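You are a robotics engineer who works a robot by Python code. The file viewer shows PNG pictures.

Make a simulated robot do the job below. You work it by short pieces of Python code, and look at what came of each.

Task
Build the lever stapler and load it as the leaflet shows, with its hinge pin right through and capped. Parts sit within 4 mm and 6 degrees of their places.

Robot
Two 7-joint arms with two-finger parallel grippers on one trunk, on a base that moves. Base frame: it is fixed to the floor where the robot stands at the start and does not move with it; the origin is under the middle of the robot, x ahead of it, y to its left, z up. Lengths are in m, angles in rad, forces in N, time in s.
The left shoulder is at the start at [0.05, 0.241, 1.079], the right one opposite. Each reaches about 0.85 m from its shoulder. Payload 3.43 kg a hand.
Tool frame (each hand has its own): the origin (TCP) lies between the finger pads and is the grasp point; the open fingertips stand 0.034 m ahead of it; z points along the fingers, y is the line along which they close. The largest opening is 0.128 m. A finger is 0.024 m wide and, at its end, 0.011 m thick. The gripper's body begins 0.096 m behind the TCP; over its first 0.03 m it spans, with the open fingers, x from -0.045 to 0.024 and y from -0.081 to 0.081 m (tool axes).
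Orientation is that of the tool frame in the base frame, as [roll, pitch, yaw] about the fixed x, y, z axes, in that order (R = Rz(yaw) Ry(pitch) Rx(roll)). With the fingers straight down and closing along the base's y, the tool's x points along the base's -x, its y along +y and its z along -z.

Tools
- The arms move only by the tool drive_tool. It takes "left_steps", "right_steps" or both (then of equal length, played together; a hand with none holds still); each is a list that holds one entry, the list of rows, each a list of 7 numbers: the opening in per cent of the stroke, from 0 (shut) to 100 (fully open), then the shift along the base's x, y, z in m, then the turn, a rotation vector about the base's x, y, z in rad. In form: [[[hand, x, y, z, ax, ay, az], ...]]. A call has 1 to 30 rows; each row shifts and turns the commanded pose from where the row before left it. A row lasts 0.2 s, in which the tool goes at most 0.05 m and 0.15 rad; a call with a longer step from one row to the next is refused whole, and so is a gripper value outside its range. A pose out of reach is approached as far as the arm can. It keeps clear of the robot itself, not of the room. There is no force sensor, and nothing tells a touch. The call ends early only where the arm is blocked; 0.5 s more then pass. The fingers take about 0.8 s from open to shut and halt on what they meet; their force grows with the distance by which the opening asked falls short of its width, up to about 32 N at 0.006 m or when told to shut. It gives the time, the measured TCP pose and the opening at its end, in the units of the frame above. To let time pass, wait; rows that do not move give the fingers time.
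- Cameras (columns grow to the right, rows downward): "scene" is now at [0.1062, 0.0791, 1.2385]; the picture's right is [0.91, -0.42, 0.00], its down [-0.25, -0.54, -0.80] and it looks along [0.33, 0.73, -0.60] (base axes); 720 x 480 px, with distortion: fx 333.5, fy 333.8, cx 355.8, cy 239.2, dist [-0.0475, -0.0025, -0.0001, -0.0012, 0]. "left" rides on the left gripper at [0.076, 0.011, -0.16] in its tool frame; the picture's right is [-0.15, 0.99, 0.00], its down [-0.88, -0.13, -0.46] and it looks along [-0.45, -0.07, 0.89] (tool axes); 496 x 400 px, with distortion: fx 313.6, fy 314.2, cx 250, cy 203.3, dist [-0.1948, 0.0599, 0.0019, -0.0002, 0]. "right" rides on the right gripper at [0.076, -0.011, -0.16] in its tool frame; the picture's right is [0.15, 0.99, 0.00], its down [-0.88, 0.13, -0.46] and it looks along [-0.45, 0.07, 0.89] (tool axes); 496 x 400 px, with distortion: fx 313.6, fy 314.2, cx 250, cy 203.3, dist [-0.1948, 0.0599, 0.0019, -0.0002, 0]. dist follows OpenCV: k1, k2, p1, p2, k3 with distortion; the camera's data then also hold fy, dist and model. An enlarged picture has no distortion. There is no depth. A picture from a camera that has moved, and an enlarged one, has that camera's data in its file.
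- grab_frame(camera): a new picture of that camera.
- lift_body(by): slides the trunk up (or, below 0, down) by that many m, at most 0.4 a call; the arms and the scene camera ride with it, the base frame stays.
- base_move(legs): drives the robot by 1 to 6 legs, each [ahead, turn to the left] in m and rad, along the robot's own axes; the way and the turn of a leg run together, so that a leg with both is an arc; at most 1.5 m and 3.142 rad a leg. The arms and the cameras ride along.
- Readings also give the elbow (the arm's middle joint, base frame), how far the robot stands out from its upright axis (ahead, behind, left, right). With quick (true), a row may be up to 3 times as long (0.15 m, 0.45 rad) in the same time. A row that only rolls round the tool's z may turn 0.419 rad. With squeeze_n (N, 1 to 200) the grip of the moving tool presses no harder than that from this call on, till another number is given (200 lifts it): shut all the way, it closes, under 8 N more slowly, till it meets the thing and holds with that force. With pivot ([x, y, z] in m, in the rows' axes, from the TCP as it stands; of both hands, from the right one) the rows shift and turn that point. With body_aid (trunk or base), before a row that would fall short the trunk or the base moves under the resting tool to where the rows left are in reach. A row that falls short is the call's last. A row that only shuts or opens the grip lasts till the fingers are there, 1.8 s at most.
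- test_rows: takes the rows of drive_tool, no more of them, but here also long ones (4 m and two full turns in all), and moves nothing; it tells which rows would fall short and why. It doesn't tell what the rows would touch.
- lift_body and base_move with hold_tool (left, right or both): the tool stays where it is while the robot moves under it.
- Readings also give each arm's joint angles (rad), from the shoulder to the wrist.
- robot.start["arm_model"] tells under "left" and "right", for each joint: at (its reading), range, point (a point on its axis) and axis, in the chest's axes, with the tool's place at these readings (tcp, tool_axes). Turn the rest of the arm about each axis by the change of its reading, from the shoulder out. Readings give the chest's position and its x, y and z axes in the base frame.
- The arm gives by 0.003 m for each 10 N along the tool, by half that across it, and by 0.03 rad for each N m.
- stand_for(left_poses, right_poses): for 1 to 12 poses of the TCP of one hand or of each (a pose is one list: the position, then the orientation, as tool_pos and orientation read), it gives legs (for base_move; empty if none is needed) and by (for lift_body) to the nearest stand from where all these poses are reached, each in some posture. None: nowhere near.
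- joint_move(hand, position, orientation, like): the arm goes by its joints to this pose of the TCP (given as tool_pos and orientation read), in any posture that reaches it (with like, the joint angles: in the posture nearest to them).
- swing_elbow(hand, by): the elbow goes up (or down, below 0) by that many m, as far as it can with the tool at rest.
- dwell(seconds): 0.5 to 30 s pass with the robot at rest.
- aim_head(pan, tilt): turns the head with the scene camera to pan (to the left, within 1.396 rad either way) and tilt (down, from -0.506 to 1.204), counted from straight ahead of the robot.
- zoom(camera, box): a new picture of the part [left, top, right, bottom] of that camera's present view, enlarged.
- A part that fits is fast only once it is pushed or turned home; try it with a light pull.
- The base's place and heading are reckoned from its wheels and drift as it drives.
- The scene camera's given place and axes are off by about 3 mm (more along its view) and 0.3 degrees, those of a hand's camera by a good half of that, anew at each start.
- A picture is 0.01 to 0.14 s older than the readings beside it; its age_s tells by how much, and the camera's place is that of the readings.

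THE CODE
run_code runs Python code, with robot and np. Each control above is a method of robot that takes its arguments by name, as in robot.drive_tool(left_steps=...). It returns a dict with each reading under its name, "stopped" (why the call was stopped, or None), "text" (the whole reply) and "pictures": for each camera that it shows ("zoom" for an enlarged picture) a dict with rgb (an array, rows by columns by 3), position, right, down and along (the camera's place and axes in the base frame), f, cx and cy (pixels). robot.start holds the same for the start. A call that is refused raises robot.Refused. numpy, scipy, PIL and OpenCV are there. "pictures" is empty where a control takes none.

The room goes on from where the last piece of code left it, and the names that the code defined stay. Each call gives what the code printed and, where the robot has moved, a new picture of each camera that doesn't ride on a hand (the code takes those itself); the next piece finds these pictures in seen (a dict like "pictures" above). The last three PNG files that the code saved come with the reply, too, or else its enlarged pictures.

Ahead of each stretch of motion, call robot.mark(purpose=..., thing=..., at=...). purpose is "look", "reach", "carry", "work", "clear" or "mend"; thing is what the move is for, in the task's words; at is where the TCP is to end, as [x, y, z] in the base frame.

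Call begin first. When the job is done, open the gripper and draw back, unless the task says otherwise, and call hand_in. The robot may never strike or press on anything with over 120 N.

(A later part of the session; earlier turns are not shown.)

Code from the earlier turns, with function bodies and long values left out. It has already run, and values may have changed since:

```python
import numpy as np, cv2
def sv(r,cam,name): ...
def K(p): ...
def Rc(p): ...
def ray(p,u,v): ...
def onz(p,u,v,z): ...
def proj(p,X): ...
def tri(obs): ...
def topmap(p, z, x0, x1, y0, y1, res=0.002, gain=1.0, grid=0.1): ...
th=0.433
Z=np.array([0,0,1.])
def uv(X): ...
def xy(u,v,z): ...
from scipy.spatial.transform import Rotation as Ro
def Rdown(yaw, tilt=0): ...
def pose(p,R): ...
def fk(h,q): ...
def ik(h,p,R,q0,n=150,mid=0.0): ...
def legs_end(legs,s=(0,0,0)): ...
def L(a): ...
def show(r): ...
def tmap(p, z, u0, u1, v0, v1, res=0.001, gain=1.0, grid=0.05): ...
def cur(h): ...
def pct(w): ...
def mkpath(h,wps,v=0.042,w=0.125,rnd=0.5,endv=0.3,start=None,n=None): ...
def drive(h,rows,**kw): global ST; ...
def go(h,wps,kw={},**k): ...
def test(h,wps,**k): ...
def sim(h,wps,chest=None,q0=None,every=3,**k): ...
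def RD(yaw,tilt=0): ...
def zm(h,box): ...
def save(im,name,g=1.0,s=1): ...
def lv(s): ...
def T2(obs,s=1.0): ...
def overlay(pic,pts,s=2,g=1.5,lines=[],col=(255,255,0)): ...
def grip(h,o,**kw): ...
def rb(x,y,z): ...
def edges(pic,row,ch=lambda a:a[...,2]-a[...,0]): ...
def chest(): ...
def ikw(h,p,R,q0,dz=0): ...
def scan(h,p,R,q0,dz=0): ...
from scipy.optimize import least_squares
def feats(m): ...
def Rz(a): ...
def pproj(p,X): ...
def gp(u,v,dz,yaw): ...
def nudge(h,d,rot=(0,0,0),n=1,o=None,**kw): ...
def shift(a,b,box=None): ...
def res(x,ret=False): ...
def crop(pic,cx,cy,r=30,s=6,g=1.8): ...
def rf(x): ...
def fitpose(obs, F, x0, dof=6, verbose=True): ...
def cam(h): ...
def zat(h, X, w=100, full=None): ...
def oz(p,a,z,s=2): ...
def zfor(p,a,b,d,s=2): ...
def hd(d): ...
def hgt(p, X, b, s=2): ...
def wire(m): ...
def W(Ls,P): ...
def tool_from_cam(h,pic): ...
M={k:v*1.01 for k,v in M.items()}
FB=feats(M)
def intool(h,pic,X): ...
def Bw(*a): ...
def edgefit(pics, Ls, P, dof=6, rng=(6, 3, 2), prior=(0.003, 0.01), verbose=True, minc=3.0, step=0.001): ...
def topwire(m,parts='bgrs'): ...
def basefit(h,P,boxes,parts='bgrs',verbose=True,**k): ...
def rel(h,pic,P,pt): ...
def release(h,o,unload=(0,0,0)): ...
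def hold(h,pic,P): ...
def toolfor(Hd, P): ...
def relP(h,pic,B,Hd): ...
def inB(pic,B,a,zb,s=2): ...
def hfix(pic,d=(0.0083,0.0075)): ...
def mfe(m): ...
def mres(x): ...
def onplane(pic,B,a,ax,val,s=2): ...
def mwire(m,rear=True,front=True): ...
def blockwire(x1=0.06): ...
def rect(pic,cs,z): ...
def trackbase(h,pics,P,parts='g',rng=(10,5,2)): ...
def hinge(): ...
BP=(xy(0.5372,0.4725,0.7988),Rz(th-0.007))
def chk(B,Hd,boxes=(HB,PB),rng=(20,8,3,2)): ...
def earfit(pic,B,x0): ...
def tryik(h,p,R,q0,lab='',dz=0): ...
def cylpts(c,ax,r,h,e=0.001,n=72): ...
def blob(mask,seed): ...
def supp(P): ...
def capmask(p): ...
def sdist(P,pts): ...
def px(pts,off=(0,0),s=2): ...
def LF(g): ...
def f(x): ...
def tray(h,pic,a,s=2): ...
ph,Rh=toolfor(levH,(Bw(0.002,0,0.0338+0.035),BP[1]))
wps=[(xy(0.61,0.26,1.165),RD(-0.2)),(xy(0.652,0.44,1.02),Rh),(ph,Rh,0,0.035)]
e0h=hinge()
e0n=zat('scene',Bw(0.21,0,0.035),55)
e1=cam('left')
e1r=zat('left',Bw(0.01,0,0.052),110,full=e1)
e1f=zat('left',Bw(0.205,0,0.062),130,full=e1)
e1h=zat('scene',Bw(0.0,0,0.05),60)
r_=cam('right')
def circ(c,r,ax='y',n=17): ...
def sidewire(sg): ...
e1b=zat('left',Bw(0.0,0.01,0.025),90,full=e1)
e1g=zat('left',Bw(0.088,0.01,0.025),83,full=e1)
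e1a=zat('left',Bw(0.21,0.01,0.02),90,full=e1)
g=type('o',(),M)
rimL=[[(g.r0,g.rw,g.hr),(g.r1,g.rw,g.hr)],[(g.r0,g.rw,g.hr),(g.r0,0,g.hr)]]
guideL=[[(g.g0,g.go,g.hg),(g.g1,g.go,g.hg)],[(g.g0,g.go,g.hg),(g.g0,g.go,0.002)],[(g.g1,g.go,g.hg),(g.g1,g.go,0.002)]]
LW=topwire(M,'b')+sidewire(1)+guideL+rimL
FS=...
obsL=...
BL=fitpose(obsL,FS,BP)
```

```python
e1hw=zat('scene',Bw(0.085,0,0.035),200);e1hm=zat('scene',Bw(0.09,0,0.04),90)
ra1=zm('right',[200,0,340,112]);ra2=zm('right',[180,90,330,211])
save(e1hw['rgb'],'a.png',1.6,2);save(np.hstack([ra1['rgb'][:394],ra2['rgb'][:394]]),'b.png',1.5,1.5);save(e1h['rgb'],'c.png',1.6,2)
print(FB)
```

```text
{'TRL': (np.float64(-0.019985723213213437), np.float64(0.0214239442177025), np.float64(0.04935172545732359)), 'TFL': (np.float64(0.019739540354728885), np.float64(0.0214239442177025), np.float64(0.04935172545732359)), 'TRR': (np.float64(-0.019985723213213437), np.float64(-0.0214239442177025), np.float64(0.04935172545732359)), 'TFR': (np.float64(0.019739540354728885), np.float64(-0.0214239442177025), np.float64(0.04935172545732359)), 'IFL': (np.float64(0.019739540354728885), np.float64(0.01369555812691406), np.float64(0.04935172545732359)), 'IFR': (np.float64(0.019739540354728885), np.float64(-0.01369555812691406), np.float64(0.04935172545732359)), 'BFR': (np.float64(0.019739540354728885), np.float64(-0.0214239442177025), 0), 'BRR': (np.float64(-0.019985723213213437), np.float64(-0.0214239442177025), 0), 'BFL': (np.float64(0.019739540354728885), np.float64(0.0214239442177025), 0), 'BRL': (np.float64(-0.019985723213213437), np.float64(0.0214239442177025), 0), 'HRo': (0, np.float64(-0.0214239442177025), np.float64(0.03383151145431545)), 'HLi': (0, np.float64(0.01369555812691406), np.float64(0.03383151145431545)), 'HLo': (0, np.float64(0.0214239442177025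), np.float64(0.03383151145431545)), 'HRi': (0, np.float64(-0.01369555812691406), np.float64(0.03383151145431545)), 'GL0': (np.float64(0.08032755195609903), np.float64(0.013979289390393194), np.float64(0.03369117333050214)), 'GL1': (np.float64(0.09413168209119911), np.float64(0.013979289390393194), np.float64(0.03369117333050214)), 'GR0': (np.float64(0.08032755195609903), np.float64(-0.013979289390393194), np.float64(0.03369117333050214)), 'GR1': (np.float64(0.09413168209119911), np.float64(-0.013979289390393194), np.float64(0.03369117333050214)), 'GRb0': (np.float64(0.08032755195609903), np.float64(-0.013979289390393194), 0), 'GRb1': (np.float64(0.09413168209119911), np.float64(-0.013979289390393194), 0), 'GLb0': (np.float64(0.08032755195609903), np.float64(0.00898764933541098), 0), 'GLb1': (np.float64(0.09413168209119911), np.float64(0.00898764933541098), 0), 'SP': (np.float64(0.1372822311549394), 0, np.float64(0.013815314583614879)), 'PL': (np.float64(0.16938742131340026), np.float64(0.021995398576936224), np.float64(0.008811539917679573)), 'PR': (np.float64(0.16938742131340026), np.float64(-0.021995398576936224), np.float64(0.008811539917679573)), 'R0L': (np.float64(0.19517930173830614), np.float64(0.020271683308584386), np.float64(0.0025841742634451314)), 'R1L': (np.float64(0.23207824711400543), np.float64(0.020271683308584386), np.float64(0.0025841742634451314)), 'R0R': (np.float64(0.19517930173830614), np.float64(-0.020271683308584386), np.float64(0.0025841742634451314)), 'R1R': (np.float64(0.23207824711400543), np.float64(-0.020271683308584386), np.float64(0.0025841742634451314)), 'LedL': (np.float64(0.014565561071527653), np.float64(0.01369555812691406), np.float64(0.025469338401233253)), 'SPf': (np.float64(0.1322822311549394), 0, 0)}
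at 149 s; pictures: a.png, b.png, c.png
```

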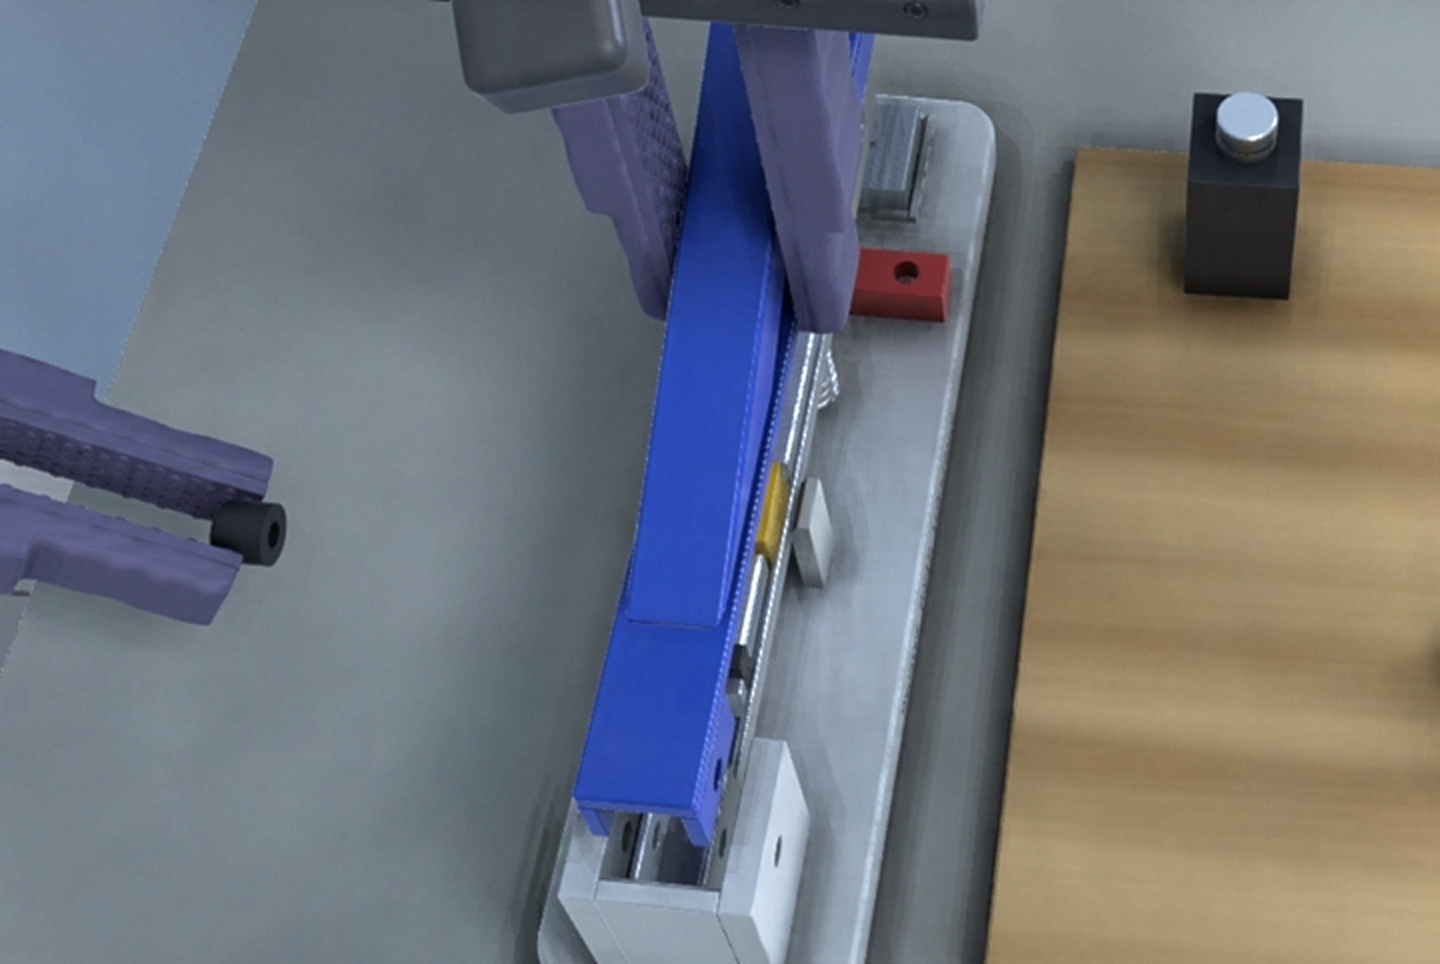

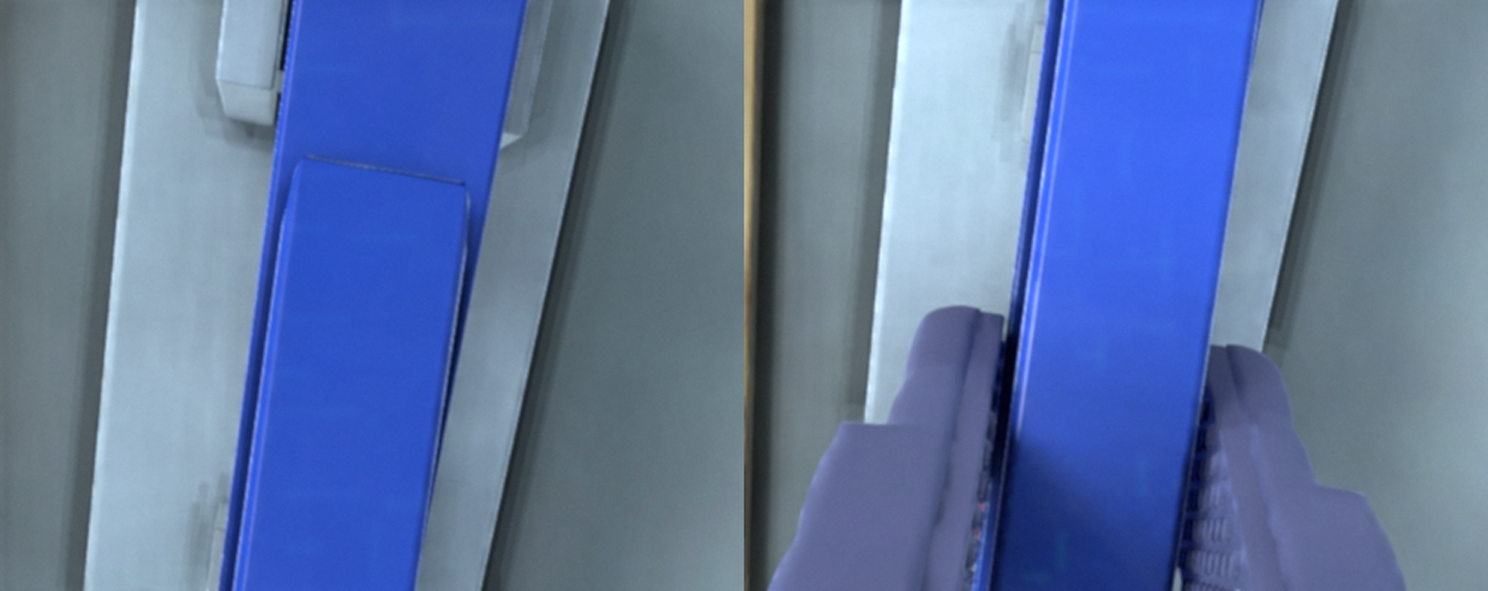

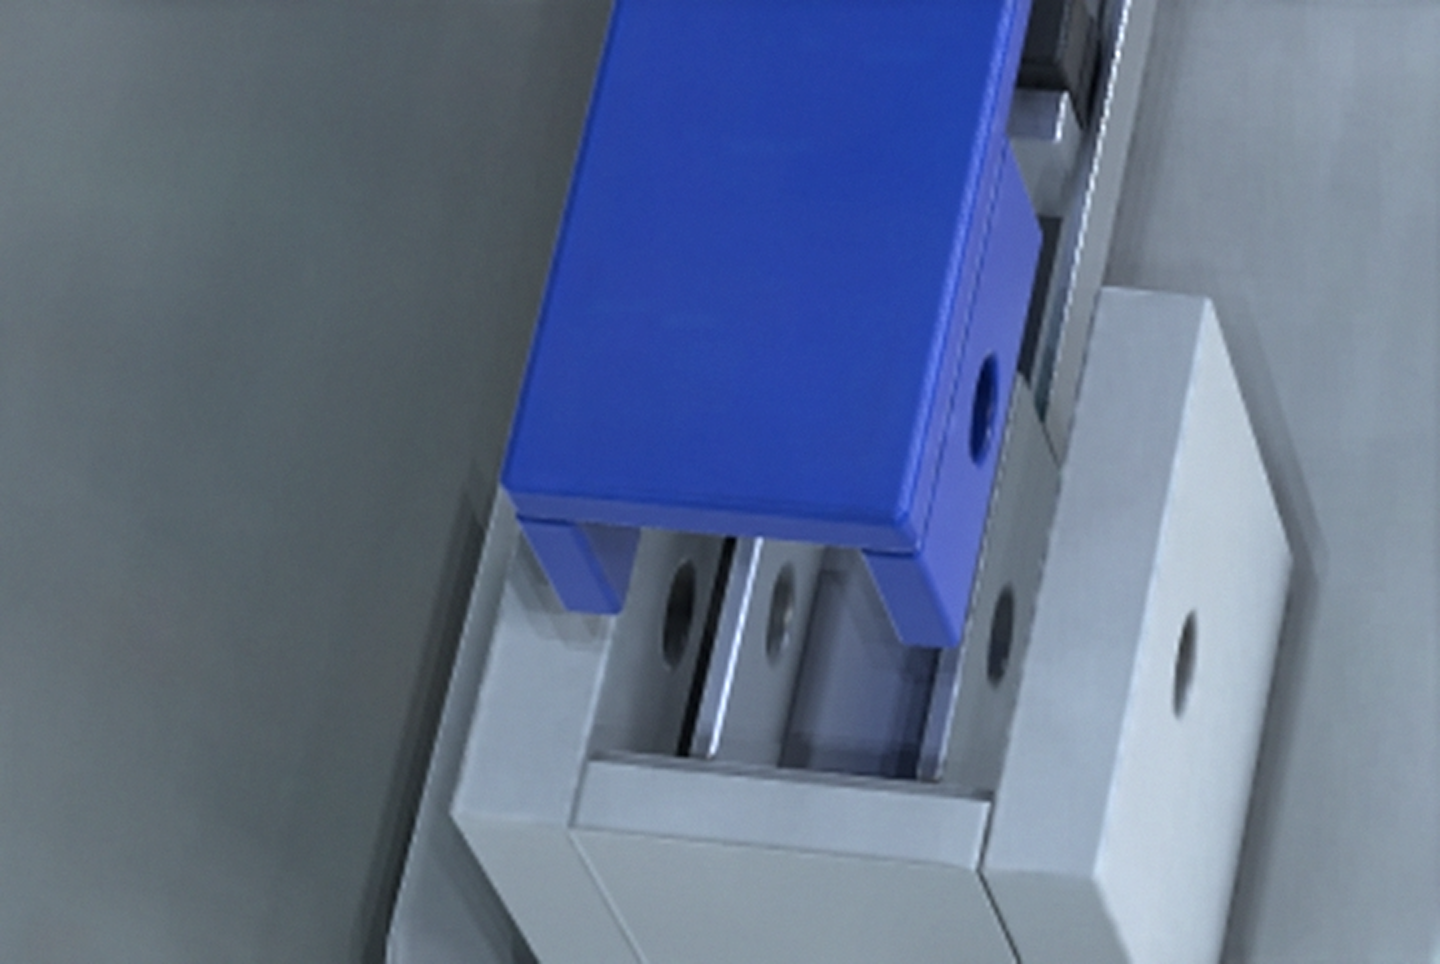

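```python
FS.update({k:v for k,v in FB.items() if k not in FS});FS.update(IRL=(-g.xa,g.wi,g.hb),IRR=(-g.xa,-g.wi,g.hb))
def LF(d):
    w=d['w'];xr,xf,zt,zp,zb,wi,xa,wa=[d[k] for k in 'xr xf zt zp zb wi xa wa'.split()]
    F=dict(AL=(xa,wa,zt),AR=(xa,-wa,zt))
    for s_,sg in (('L',1),('R',-1)):
        F.update({'TR'+s_:(-xr,sg*w,zt),'PR'+s_:(-xr,sg*w,zp),'EB'+s_:(-xr,sg*w,-zb),'EB'+s_+'i':(-xr,sg*wi,-zb),'ET'+s_+'i':(-xr,sg*wi,zp),'EFT'+s_:(xf,sg*w,zp),'EFB'+s_:(xf,sg*w,-zb),'H'+s_:(0,sg*w,0),
          'TF'+s_:(d['x1'],sg*w,zt),'PF'+s_:(d['x1'],sg*w,zp),'SFB'+s_:(d['x1'],sg*w,d['zs']),'SRB'+s_:(d['x0'],sg*w,d['zs']),'SRT'+s_:(d['x0'],sg*w,zp),
          'edge'+s_:((0,sg*w,zt-0.0004),(0.1,sg*w,zt-0.0004))})
    return F
LD=dict(w=0.013,xr=0.0139,xf=0.0143,zt=0.017,zp=0.0109,zb=0.0064,wi=0.00925,xa=0.0261,wa=0.0095,x1=0.218,x0=0.19,zs=-0.004)
FS.update(plL=((0,0.0378,-0.001),(0.1,0.0378,-0.001)),plR=((0,-0.0378,-0.001),(0.1,-0.0378,-0.001)))
def resid(pic,s_,F,P,ob):
    out=[]
    for k,v in ob.items():
        X=np.array(F[k]);a=pproj(pic,X@P[1].T+P[0])
        if X.ndim==2:
            d=a[1]-a[0];n=np.array([-d[1],d[0]])/np.linalg.norm(d);out+=list((px(v,s=s_)-a[0])@n*1.5)
        else: out+=list(a[0]-px([v],s=s_)[0])
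    return out
def dP(P,x): return P[0]+x[:3],Ro.from_rotvec(x[3:6]).as_matrix()@P[1]
def comp(A,B): return A[0]+A[1]@B[0],A[1]@B[1]
def sh(ob,dx): return {k:(np.array(v,float)-[dx,0]).tolist() for k,v in ob.items()}
baseobs={'left':obsL,
 'head':[(e1h,2,dict(TRL=(452,815),TRR=(1095,878),TFR=(1208,296),IFR=(1099,287),BFR=(1293,556),HRo=(1185,665),HLi=(679,615),IRL=(570,826),IRR=(980,870))),
         (e1hw,2,dict(GR0=(805,531),GR1=(817,479),R0R=(914,218),R1R=(928,116),TFR=(784,740),TRR=(751,915),TRL=(559,897)))],
 'right':[(ra1,1.5,dict(TFR=(217,80),IFR=(273,86),BFR=(226,117),BFL=(522,136),plR=[(133,0),(84,590)],plL=[(608,0),(486,590)])),(ra2,1.5,sh(dict(plR=[(902,0),(866,420)],plL=[(1337,0),(1264,345)]),744))]}
levobs={'left':[(e1r,1.5,dict(TRL=(529,122),TRR=(494,34),PRL=(527,167),EBL=(519,287),EFBL=(322,321),EFTL=(316,202),HL=(426,256),AL=(228,156),AR=(214,86))),
                (e1f,1.5,sh(dict(TFL=(948,274),PFL=(969,302),SFBL=(1034,384),SRBL=(1243,350),SRTL=(1191,267),TFR=(981,222)),744))],
 'head':[(e1h,2,dict(TRL=(501,488),TRR=(903,521),PRL=(518,518),PRR=(921,553),EBL=(567,611),EBLi=(619,615),EBRi=(900,645),EBR=(957,649),EFBR=(1042,234),HR=(985,409))),(e1hw,2,dict(AL=(628,619),AR=(716,626)))],
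 'right':[(ra1,1.5,dict(AR=(308,156),AL=(465,184),edgeR=[(293,0),(218,590)],edgeL=[(526,0),(470,290)])),(ra2,1.5,sh(dict(edgeR=[(1050,0),(1009,320)]),744))]}
def bundle(baseobs,levobs,P0,LD,free,B0=None,FF=LF,own={}):
    cams=list(baseobs);nb=6*len(cams);B0=B0 or {c:BP for c in cams}
    def un(x):
        d=dict(LD);d.update({k:LD[k]+x[nb+6+i] for i,k in enumerate(free)})
        return {c:dP(B0[c],x[6*i:6*i+6]) for i,c in enumerate(cams)},dP(P0,x[nb:nb+6]),d
    def f(x):
        Bs,P,d=un(x);F=FF(d);out=[]
        for c in cams:
            for p,s_,ob in baseobs[c]: out+=resid(p,s_,FS,Bs[c],ob)
            for p,s_,ob in levobs.get(c,[]): out+=resid(p,s_,F,comp(Bs[c],P),ob)
            if c in own: out+=[(v-x[6*cams.index(c)+i])/sg for i,v,sg in own[c]]
        pr=np.tile([0.006]*3+[0.006]*3,len(cams))
        return np.r_[out,x[:nb]/pr,x[nb:nb+6]/([0.02]*3+[0.02]*3),x[nb+6:]/0.004]
    s=least_squares(f,np.zeros(nb+6+len(free)),loss='soft_l1',f_scale=1.5,x_scale=0.001);Bs,P,d=un(s.x)
    sd=np.sqrt(np.diag(np.linalg.inv(s.jac.T@s.jac)))*1.3
    for c in cams: print(c,'base',uv(Bs[c][0]),np.round(Ro.from_matrix(Rz(-th)@Bs[c][1]).as_rotvec(),4))
    print('part in base mm',np.round(P[0]*1000,2),'rot',np.round(Ro.from_matrix(P[1]).as_rotvec(),4),'sd',np.round(sd[nb:nb+6]*1000,2),'rms',round(np.sqrt(np.mean(s.fun**2)),2),'max',round(np.abs(s.fun).max(),1))
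    if free: print({k:round(d[k]*1000,2) for k in free})
    return Bs,P,d
Bs,PL_,LD1=bundle(baseobs,levobs,(np.array([0.002,0,0.069]),np.eye(3)),LD,list(LD))
F=LF(LD1);print('front centre',np.round((PL_[1]@[0.205,0,0]+PL_[0])*1000,2))
for n,a in dict(FL=(1142,445),FR=(1165,394),RL=(1211,435),RR=(1225,383)).items(): print(n,onplane(e1f,Bs['left'],(a[0]-744,a[1]),2,0.043,1.5))
save(e0n['rgb'],'a.png',1.6,2)
```

```text
left base [0.5361 0.4708 0.7955] [ 0.0037  0.0046 -0.0092]
head base [0.5356 0.4662 0.7895] [-0.0117  0.0082 -0.0084]
right base [0.5358 0.4716 0.8021] [-0.0046  0.005  -0.0053]
part in base mm [ 3.14  0.63 69.35] rot [ 0.0064 -0.0023  0.0013] sd [0.19 0.13 0.3  6.02 2.1  2.26] rms 3.19 max 30.2
{'w': np.float64(12.76), 'xr': np.float64(13.43), 'xf': np.float64(14.8), 'zt': np.float64(15.95), 'zp': np.float64(10.09), 'zb': np.float64(6.78), 'wi': np.float64(9.24), 'xa': np.float64(26.29), 'wa': np.float64(9.45), 'x1': np.float64(223.37), 'x0': np.float64(181.64), 'zs': np.float64(-6.85)}
front centre [208.14   0.89  69.83]
FL [219.34   8.01  43.  ]
FR [218.84  -8.39  43.  ]
RL [204.53   8.29  43.  ]
RR [205.74  -8.89  43.  ]
at 149 s; pictures: a.png
```

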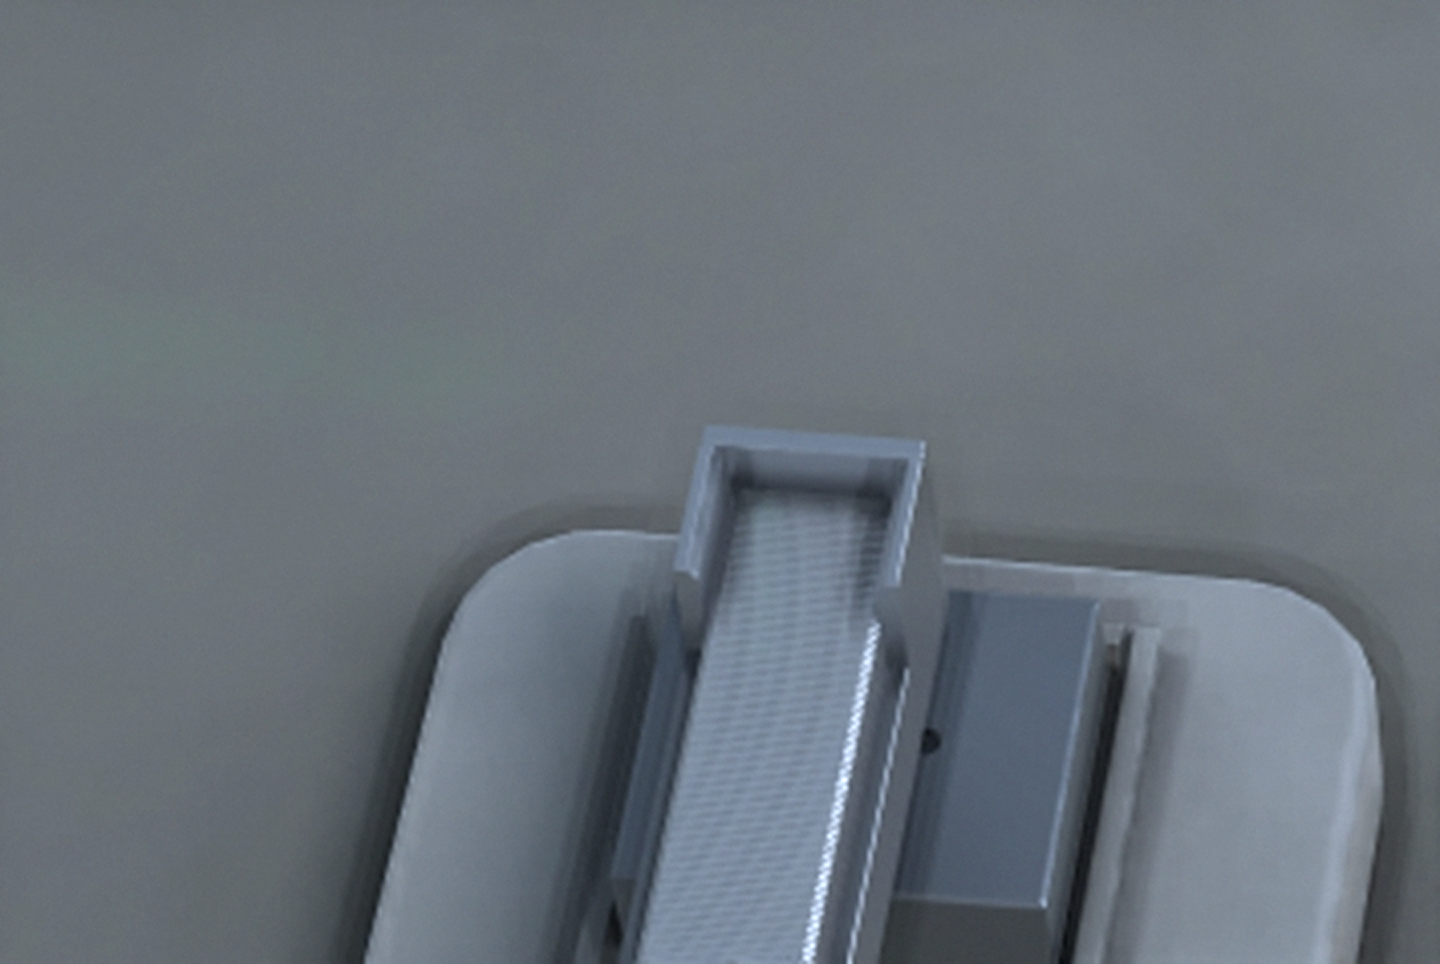

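```python
def report(baseobs,levobs,Bs,P,d,FF=LF,thr=2.5):
    F=FF(d)
    for c in baseobs:
        for tag,O,FF_,PP in (('base',baseobs[c],FS,Bs[c]),('part',levobs.get(c,[]),F,comp(Bs[c],P))):
            for p,s_,ob in O:
                o={k:np.round(resid(p,s_,FF_,PP,{k:v}),1).tolist() for k,v in ob.items()}
                o={k:v for k,v in o.items() if np.abs(v).max()>thr}
                if o: print(c,tag,o)
report(baseobs,levobs,Bs,PL_,LD1)
B0h=fitpose([(e0h,1,dict(TRL=(186,384),TRR=(533,416),TFR=(592,102),IFR=(537,98),TFL=(260,72),IFL=(321,75),BFR=(638,243),HRo=(580,301),HLi=(308,275),IRL=(250,390),IRR=(471,411))),(e0n,2,dict(R1R=(1160,629)))],FS,Bs['head'],dof=4)
def triB(obs):
    A=np.zeros((3,3));b=np.zeros(3);rs=[]
    for p,B,a,s_ in obs:
        d=B[1].T@ray(p,*px([a],s=s_)[0]);o=B[1].T@(p['position']-B[0]);Mx=np.eye(3)-np.outer(d,d);A+=Mx;b+=Mx@o;rs.append((Mx,o))
    X=np.linalg.solve(A,b);return np.round(X*1000,2),[round(float(np.linalg.norm(Mx@(X-o)))*1000,2) for Mx,o in rs]
for n,a,b in (('FL',(1142,445),(706,426)),('FR',(1165,394),(926,441)),('RL',(1211,435),(675,570)),('RR',(1225,383),(898,590))):
    print(n,triB([(e1f,Bs['left'],(a[0]-744,a[1]),1.5),(e0n,B0h,b,2)]))
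```

```text
left base {'TFL': [3.4, 1.3], 'IFL': [2.6, -0.7]}
left base {'G1b': [3.5, -1.6]}
left base {'R0': [-3.2, 1.9], 'R0R': [-0.4, -6.7]}
left part {'AR': [-0.3, 4.0]}
left part {'TFR': [8.2, -17.7]}
right base {'BFL': [-30.2, 15.3], 'plL': [0.1, -4.2]}
right part {'AR': [-3.4, -0.1]}
pose [0.5349 0.4657 0.7911] rpy [-0.0117  0.0082 -0.0121] rms 1.34 max 3.0
FL (array([218.06,   9.45,  43.81]), [0.3, 0.3])
FR (array([218.12,  -7.42,  43.56]), [0.08, 0.08])
RL (array([203.96,   9.25,  43.68]), [0.07, 0.07])
RR (array([204.48,  -7.54,  43.57]), [0.5, 0.5])
at 149 s; pictures: none, as the robot has not moved
```

```python
ob=baseobs['right'][0][2];ob['TFL']=ob.pop('BFL');levobs['left'][1][2].pop('TFR');baseobs['left'][2][2].pop('R0R');levobs['left'][0][2].pop('AR')
Bs,PL_,LD1=bundle(baseobs,levobs,(np.array([0.002,0,0.069]),np.eye(3)),LD,list(LD))
report(baseobs,levobs,Bs,PL_,LD1)
print('front centre',np.round((PL_[1]@[0.205,0,0]+PL_[0])*1000,2))
def fitbase(obs,B0,pr=(0.005,0.004)):
    def f(x):
        out=[]
        for p,s_,ob in obs: out+=resid(p,s_,FS,dP(B0,x),ob)
        return np.r_[out,x[:3]/pr[0],x[3:]/pr[1]]
    s=least_squares(f,np.zeros(6),loss='soft_l1',f_scale=1.5,x_scale=0.001);B=dP(B0,s.x)
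    print('base',uv(B[0]),np.round(Ro.from_matrix(Rz(-th)@B[1]).as_rotvec(),4),'max',round(np.abs(s.fun).max(),1));return B
B0h=fitbase([(e0h,1,dict(TRL=(186,384),TRR=(533,416),TFR=(592,102),IFR=(537,98),TFL=(260,72),IFL=(321,75),BFR=(638,243),HRo=(580,301),HLi=(308,275),IRL=(250,390),IRR=(471,411))),(e0n,2,dict(R1R=(1160,629),plL=[(366,962),(442,650)]))],Bs['head'])
for n,a,b in (('FL',(1142,445),(706,426)),('FR',(1165,394),(926,441)),('RL',(1211,435),(675,570)),('RR',(1225,383),(898,590))):
    print(n,triB([(e1f,Bs['left'],(a[0]-744,a[1]),1.5),(e0n,B0h,b,2)]))
print('anvil',[onplane(e0n,B0h,a,2,0.012) for a in [(1099,601),(1043,905),(615,881),(930,741)]],'rim',onplane(e0n,B0h,(1160,629),2,g.hr))
print('mag ears',[onplane(e0h,B0h,a,2,0.0432,1) for a in [(362,133),(374,133),(482,145),(494,145),(315,349),(327,350),(437,361),(449,362)]])
```

```text
left base [0.5362 0.4708 0.7956] [ 0.0017  0.0045 -0.0098]
head base [0.5356 0.4662 0.7893] [-0.0117  0.008  -0.0085]
right base [0.5362 0.4716 0.8014] [-0.0044 -0.0003 -0.006 ]
part in base mm [ 3.15  0.66 69.37] rot [ 0.008  -0.003   0.0021] sd [0.18 0.12 0.3  5.98 2.06 2.27] rms 1.1 max 4.6
{'w': np.float64(12.8), 'xr': np.float64(13.41), 'xf': np.float64(14.8), 'zt': np.float64(15.84), 'zp': np.float64(10.06), 'zb': np.float64(6.83), 'wi': np.float64(9.24), 'xa': np.float64(26.3), 'wa': np.float64(9.35), 'x1': np.float64(222.85), 'x0': np.float64(181.4), 'zs': np.float64(-6.91)}
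left base {'TFL': [3.3, 1.4]}
left base {'G1b': [3.1, -2.0]}
left base {'R0': [-3.6, 1.4]}
right base {'plL': [-0.4, -4.6]}
right part {'AR': [-2.7, 0.1]}
front centre [208.14   1.1   69.98]
base [0.535  0.4657 0.7908] [-0.0125  0.0078 -0.0116] max 3.2
FL (array([218.15,   9.35,  43.66]), [0.22, 0.22])
FR (array([218.23,  -7.52,  43.38]), [0.0, 0.0])
RL (array([204.05,   9.16,  43.54]), [0.15, 0.15])
RR (array([204.57,  -7.64,  43.4 ]), [0.42, 0.42])
anvil [array([227.5 , -16.85,  12.  ]), array([198.05, -16.97,  12.  ]), array([197.16,  16.42,  12.  ]), array([212.7 ,  -5.73,  12.  ])] rim [232.09 -20.35   2.58]
mag ears [array([15.31,  8.5 , 43.2 ]), array([15.46,  6.98, 43.2 ]), array([15.24, -7.01, 43.2 ]), array([15.39, -8.52, 43.2 ]), array([-12.45,   8.3 ,  43.2 ]), array([-12.43,   6.8 ,  43.2 ]), array([-12.44,  -6.99,  43.2 ]), array([-12.41,  -8.48,  43.2 ])]
at 149 s; pictures: none, as the robot has not moved
```

```python
def levwire(d,view):
    w=d['w'];g_=type('o',(),d);b=0.0003
    if view=='leftrear': return [[(-g_.xr,w,g_.zt-b),(0.03,w,g_.zt-b)],[(-g_.xr,w,g_.zp),(0.03,w,g_.zp)],[(-g_.xr,w,g_.zt),(-g_.xr,w,-g_.zb),(g_.xf,w,-g_.zb),(g_.xf,w,g_.zp)],[(-g_.xr,w,g_.zt),(-g_.xr,-w,g_.zt),(0.025,-w,g_.zt)],circ((0,w,0),0.0035,n=13),[(g_.xa,g_.wa,g_.zt),(g_.xa,-g_.wa,g_.zt)]]
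    if view=='leftfront': return [[(0.16,w,g_.zt),(g_.x1,w,g_.zt),(g_.x1,w,g_.zs),(g_.x0,w,g_.zs),(g_.x0,w,g_.zp)],[(0.16,w,g_.zp),(g_.x1,w,g_.zp)]]
    if view=='head': return [[(0.02,w,g_.zt),(-g_.xr,w,g_.zt),(-g_.xr,-w,g_.zt),(0.02,-w,g_.zt)],[(-g_.xr,w,g_.zt),(-g_.xr,w,-g_.zb),(-g_.xr,g_.wi,-g_.zb),(-g_.xr,g_.wi,g_.zp),(-g_.xr,-g_.wi,g_.zp),(-g_.xr,-g_.wi,-g_.zb),(-g_.xr,-w,-g_.zb),(g_.xf,-w,-g_.zb),(g_.xf,-w,g_.zp)]]
def levshots():
    f_=cam('left');return zat('left',Bw(0.008,0,0.045),90,full=f_),zat('left',Bw(0.203,0,0.048),100,full=f_),zat('scene',Bw(0.0,0,0.045),60),zm('right',[200,0,340,112])
def showshots(S,g=1.6):
    save(np.hstack([S[0]['rgb'][:394],S[1]['rgb'][:394]]),'a.png',g,1.5);save(S[2]['rgb'],'b.png',g,2);save(S[3]['rgb'],'c.png',1.5,1.5)
nudge('right',(-0.0029,-0.0006,-0.011),n=2)
S2=levshots();showshots(S2)
```

```text
right moved mm [ -1.3  -0.2 -11. ] rot [-0.002  0.    -0.   ] at [0.6528 0.4704 0.9029] open 0.0254
at 149 s; pictures: scene, a.png, b.png, c.png
```

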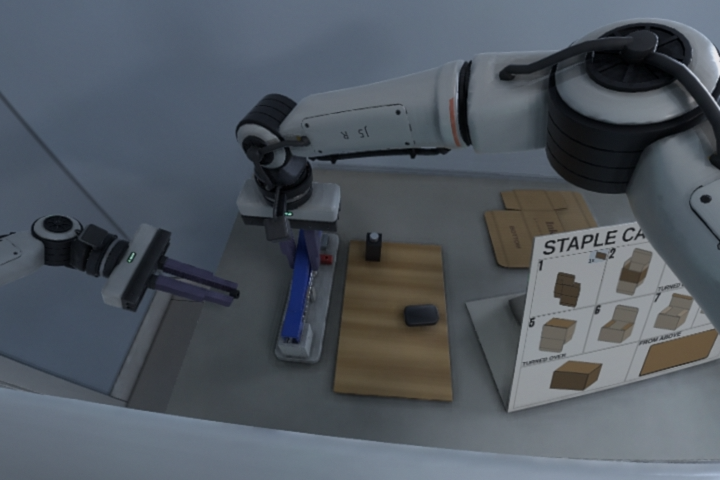

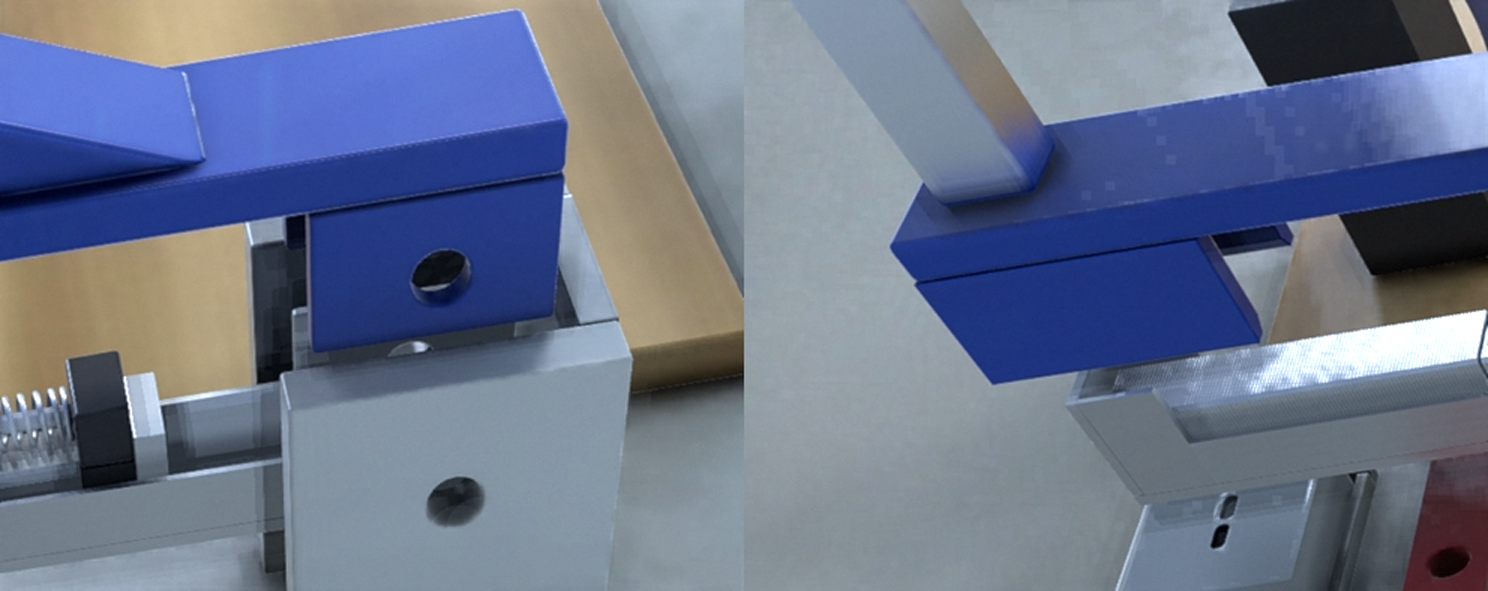

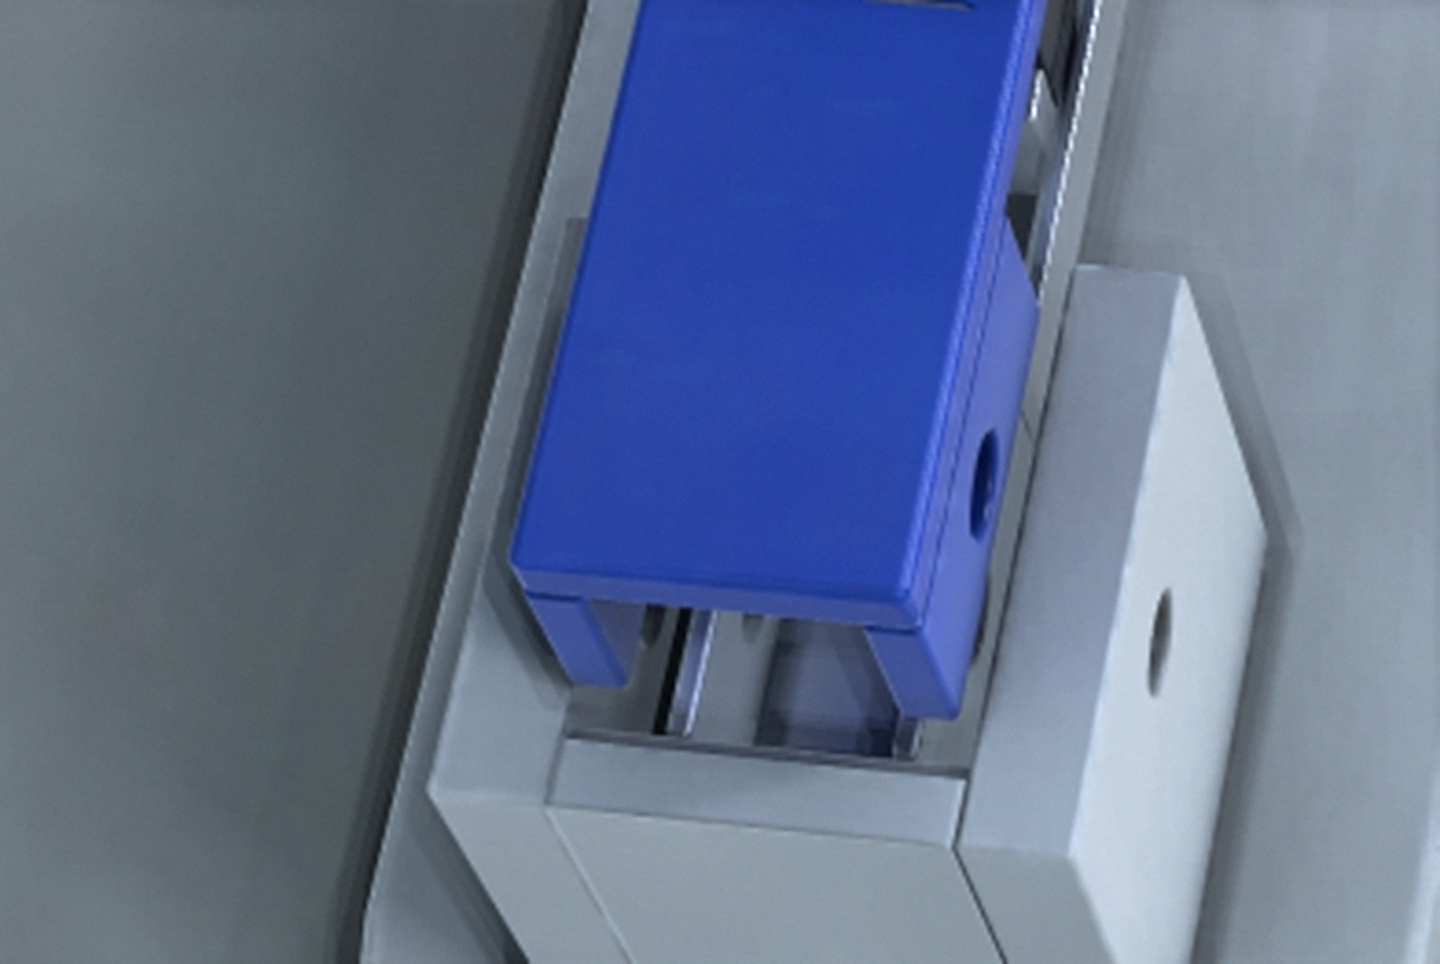

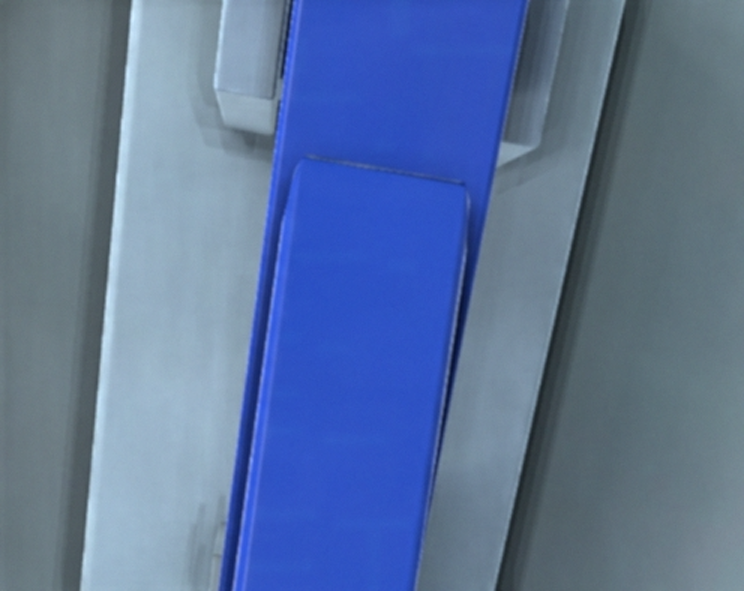

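```python
FS.update(NFL=(0.21815,0.00935,0.04366),NRL=(0.20405,0.00916,0.04354))
rlev=dict(AR=(308,156),AL=(465,184),edgeR=[(293,0),(218,590)],edgeL=[(526,0),(470,290)])
S=S2
bo={'left':[(S[0],1.5,dict(TFL=(287,409),TRL=(631,359),HLo=(455,502),TFR=(246,224),IFL=(280,373))),(S[1],1.5,sh(dict(NFL=(1066,405),NRL=(1153,392)),744))],
    'head':[(S[2],2,dict(TRL=(428,792),TRR=(1072,857),TFR=(1184,275),IFR=(1076,265),BFR=(1267,533),HRo=(1161,643),IRL=(547,804),IRR=(957,848)))],
    'right':[(S[3],1.5,dict(TFR=(214,90),IFR=(275,99),BFR=(224,126),TFL=(540,147),plR=[(130,0),(80,590)],plL=[(627,0),(497,590)]))]}
lo={'left':[(S[0],1.5,dict(TRL=(567,121),TRR=(520,9),PRL=(565,172),EBL=(554,316),EFBL=(313,353),EFTL=(307,214),HL=(441,277),AL=(205,159))),(S[1],1.5,sh(dict(TFL=(890,246),PFL=(915,283),SFBL=(993,383),SRBL=(1259,342),SRTL=(1198,240)),744))],
    'head':[(S[2],2,dict(TRL=(509,563),TRR=(903,596),PRL=(526,594),PRR=(921,628),EBL=(573,685),EBLi=(624,688),EBRi=(903,717),EBR=(958,721),EFBR=(1039,311),HR=(985,487)))],
    'right':[(S[3],1.5,rlev)]}
Bs2,P2,_=bundle(bo,lo,(PL_[0]-[0.002,0,0.011],PL_[1]),LD1,[],B0=Bs,own={c:[(i,0,0.001) for i in (3,4,5)] for c in bo})
report(bo,lo,Bs2,P2,LD1);print('front centre',np.round((P2[1]@[0.205,0,0]+P2[0])*1000,2),'ear bottom',np.round((P2[1]@[0,0,-0.0068]+P2[0])*1000,2))
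```

```text
left base [0.5361 0.4714 0.7959] [ 0.0024  0.0045 -0.0095]
head base [0.5353 0.4661 0.7899] [-0.0118  0.0082 -0.0087]
right base [0.5358 0.4703 0.8018] [-0.0041 -0.0003 -0.006 ]
part in base mm [ 0.86  0.28 57.92] rot [ 0.0091 -0.0006 -0.0018] sd [0.08 0.09 0.16 5.03 1.33 1.71] rms 1.06 max 5.7
left base {'TFL': [1.3, 2.8], 'TFR': [-0.9, -5.7]}
left part {'AL': [-2.4, 2.6]}
head part {'TRR': [2.0, 2.6]}
right part {'AR': [-2.8, 0.2]}
front centre [205.86  -0.1   58.05] ear bottom [ 0.86  0.34 51.12]
at 149 s; pictures: none, as the robot has not moved
```

```python
from scipy.ndimage import map_coordinates
def trace(pics,B,Y0,z,xs,rg=0.0015,mode=None):
    out=[]
    ss=np.arange(-rg,rg,0.00002)
    for p in pics:
        im=cv2.GaussianBlur(p['rgb'].astype(np.float32),(0,0),0.8)
        for x in xs:
            prof=0;ok=True
            for dx in (-0.0006,-0.0003,0,0.0003,0.0006):
                X=np.c_[np.full_like(ss,x+dx),Y0+ss,np.full_like(ss,z(x) if callable(z) else z)];a=pproj(p,X@B[1].T+B[0])
                if a.min()<2 or a[:,0].max()>im.shape[1]-3 or a[:,1].max()>im.shape[0]-3: ok=False;break
                prof=prof+np.stack([map_coordinates(im[...,c],[a[:,1],a[:,0]],order=1) for c in range(3)],-1)
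            if not ok: continue
            if mode=='blue': prof=(prof[:,0]+prof[:,1])[:,None]/(prof[:,2:3]+1)*100
            gq=np.linalg.norm(prof[12:]-prof[:-12],axis=1);k=gq.argmax();out.append((x,Y0+ss[k+6]))
    return np.array(out)
def linefit(o):
    s=least_squares(lambda c:(c[0]+c[1]*o[:,0]-o[:,1])*1e4,[o[:,1].mean(),0],loss='cauchy',f_scale=0.5,x_scale=0.001);return s.x,np.median(np.abs(s.fun))/10,len(o)
def yawcheck(B,zl):
    pics=[zm('right',b) for b in ([205,0,325,96],[195,70,315,166])]
    res={}
    for n,Y0,z,xs,md in (('plL',0.0378,-0.001,np.arange(0.022,0.13,0.002),None),('plR',-0.0378,-0.001,np.arange(0.022,0.15,0.002),None),('levR',-0.0128,zl,np.arange(0.024,0.10,0.002),'blue'),('levL',0.0128,zl,np.arange(0.012,0.04,0.001),'blue')):
        c,e,k=linefit(trace(pics,B,Y0,z,xs,mode=md));res[n]=c;print(n,np.round(c*1000,2),'e',round(e,3),k)
    pc=(res['plL']+res['plR'])/2;y0=(res['levR'][0]+res['levL'][0]+0.03*(res['levR'][1]+res['levL'][1]))/2-pc[0]-0.03*pc[1];yw=res['levR'][1]-pc[1]
    print('lever yaw %.4f  Y at hinge %.2f  Y at nose %.2f'%(yw,(y0-0.03*yw)*1000,(y0+0.18*yw)*1000))
yawcheck(Bs2['right'],0.0579+0.0154)
```

```text
plL [37.76 -4.65] e 0.01 64
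plR [-37.6   -3.89] e 0.017 71
levR [-12.61  -1.02] e 0.025 46
levL [12.81  1.19] e 0.023 28
lever yaw 0.0032  Y at hinge 0.05  Y at nose 0.73
at 149 s; pictures: 523_zoom.png, 524_zoom.png
```

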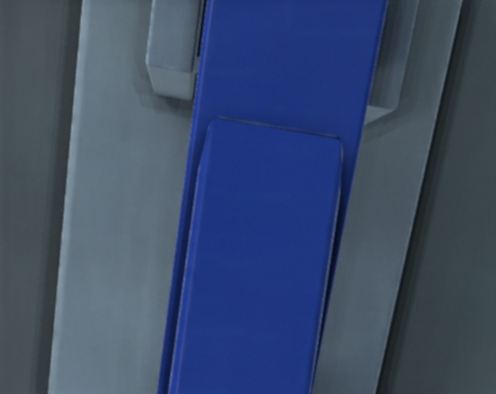

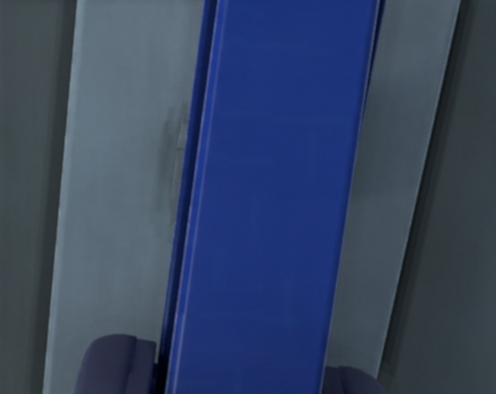

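```python
nudge('right',(-0.0002,0,-0.006),n=2)
S3=levshots();showshots(S3)
```

```text
right moved mm [-0.1  0.3 -5.5] rot [ 0.002 -0.     0.   ] at [0.6527 0.4707 0.8974] open 0.0254
at 150 s; pictures: scene, a.png, b.png, c.png
```

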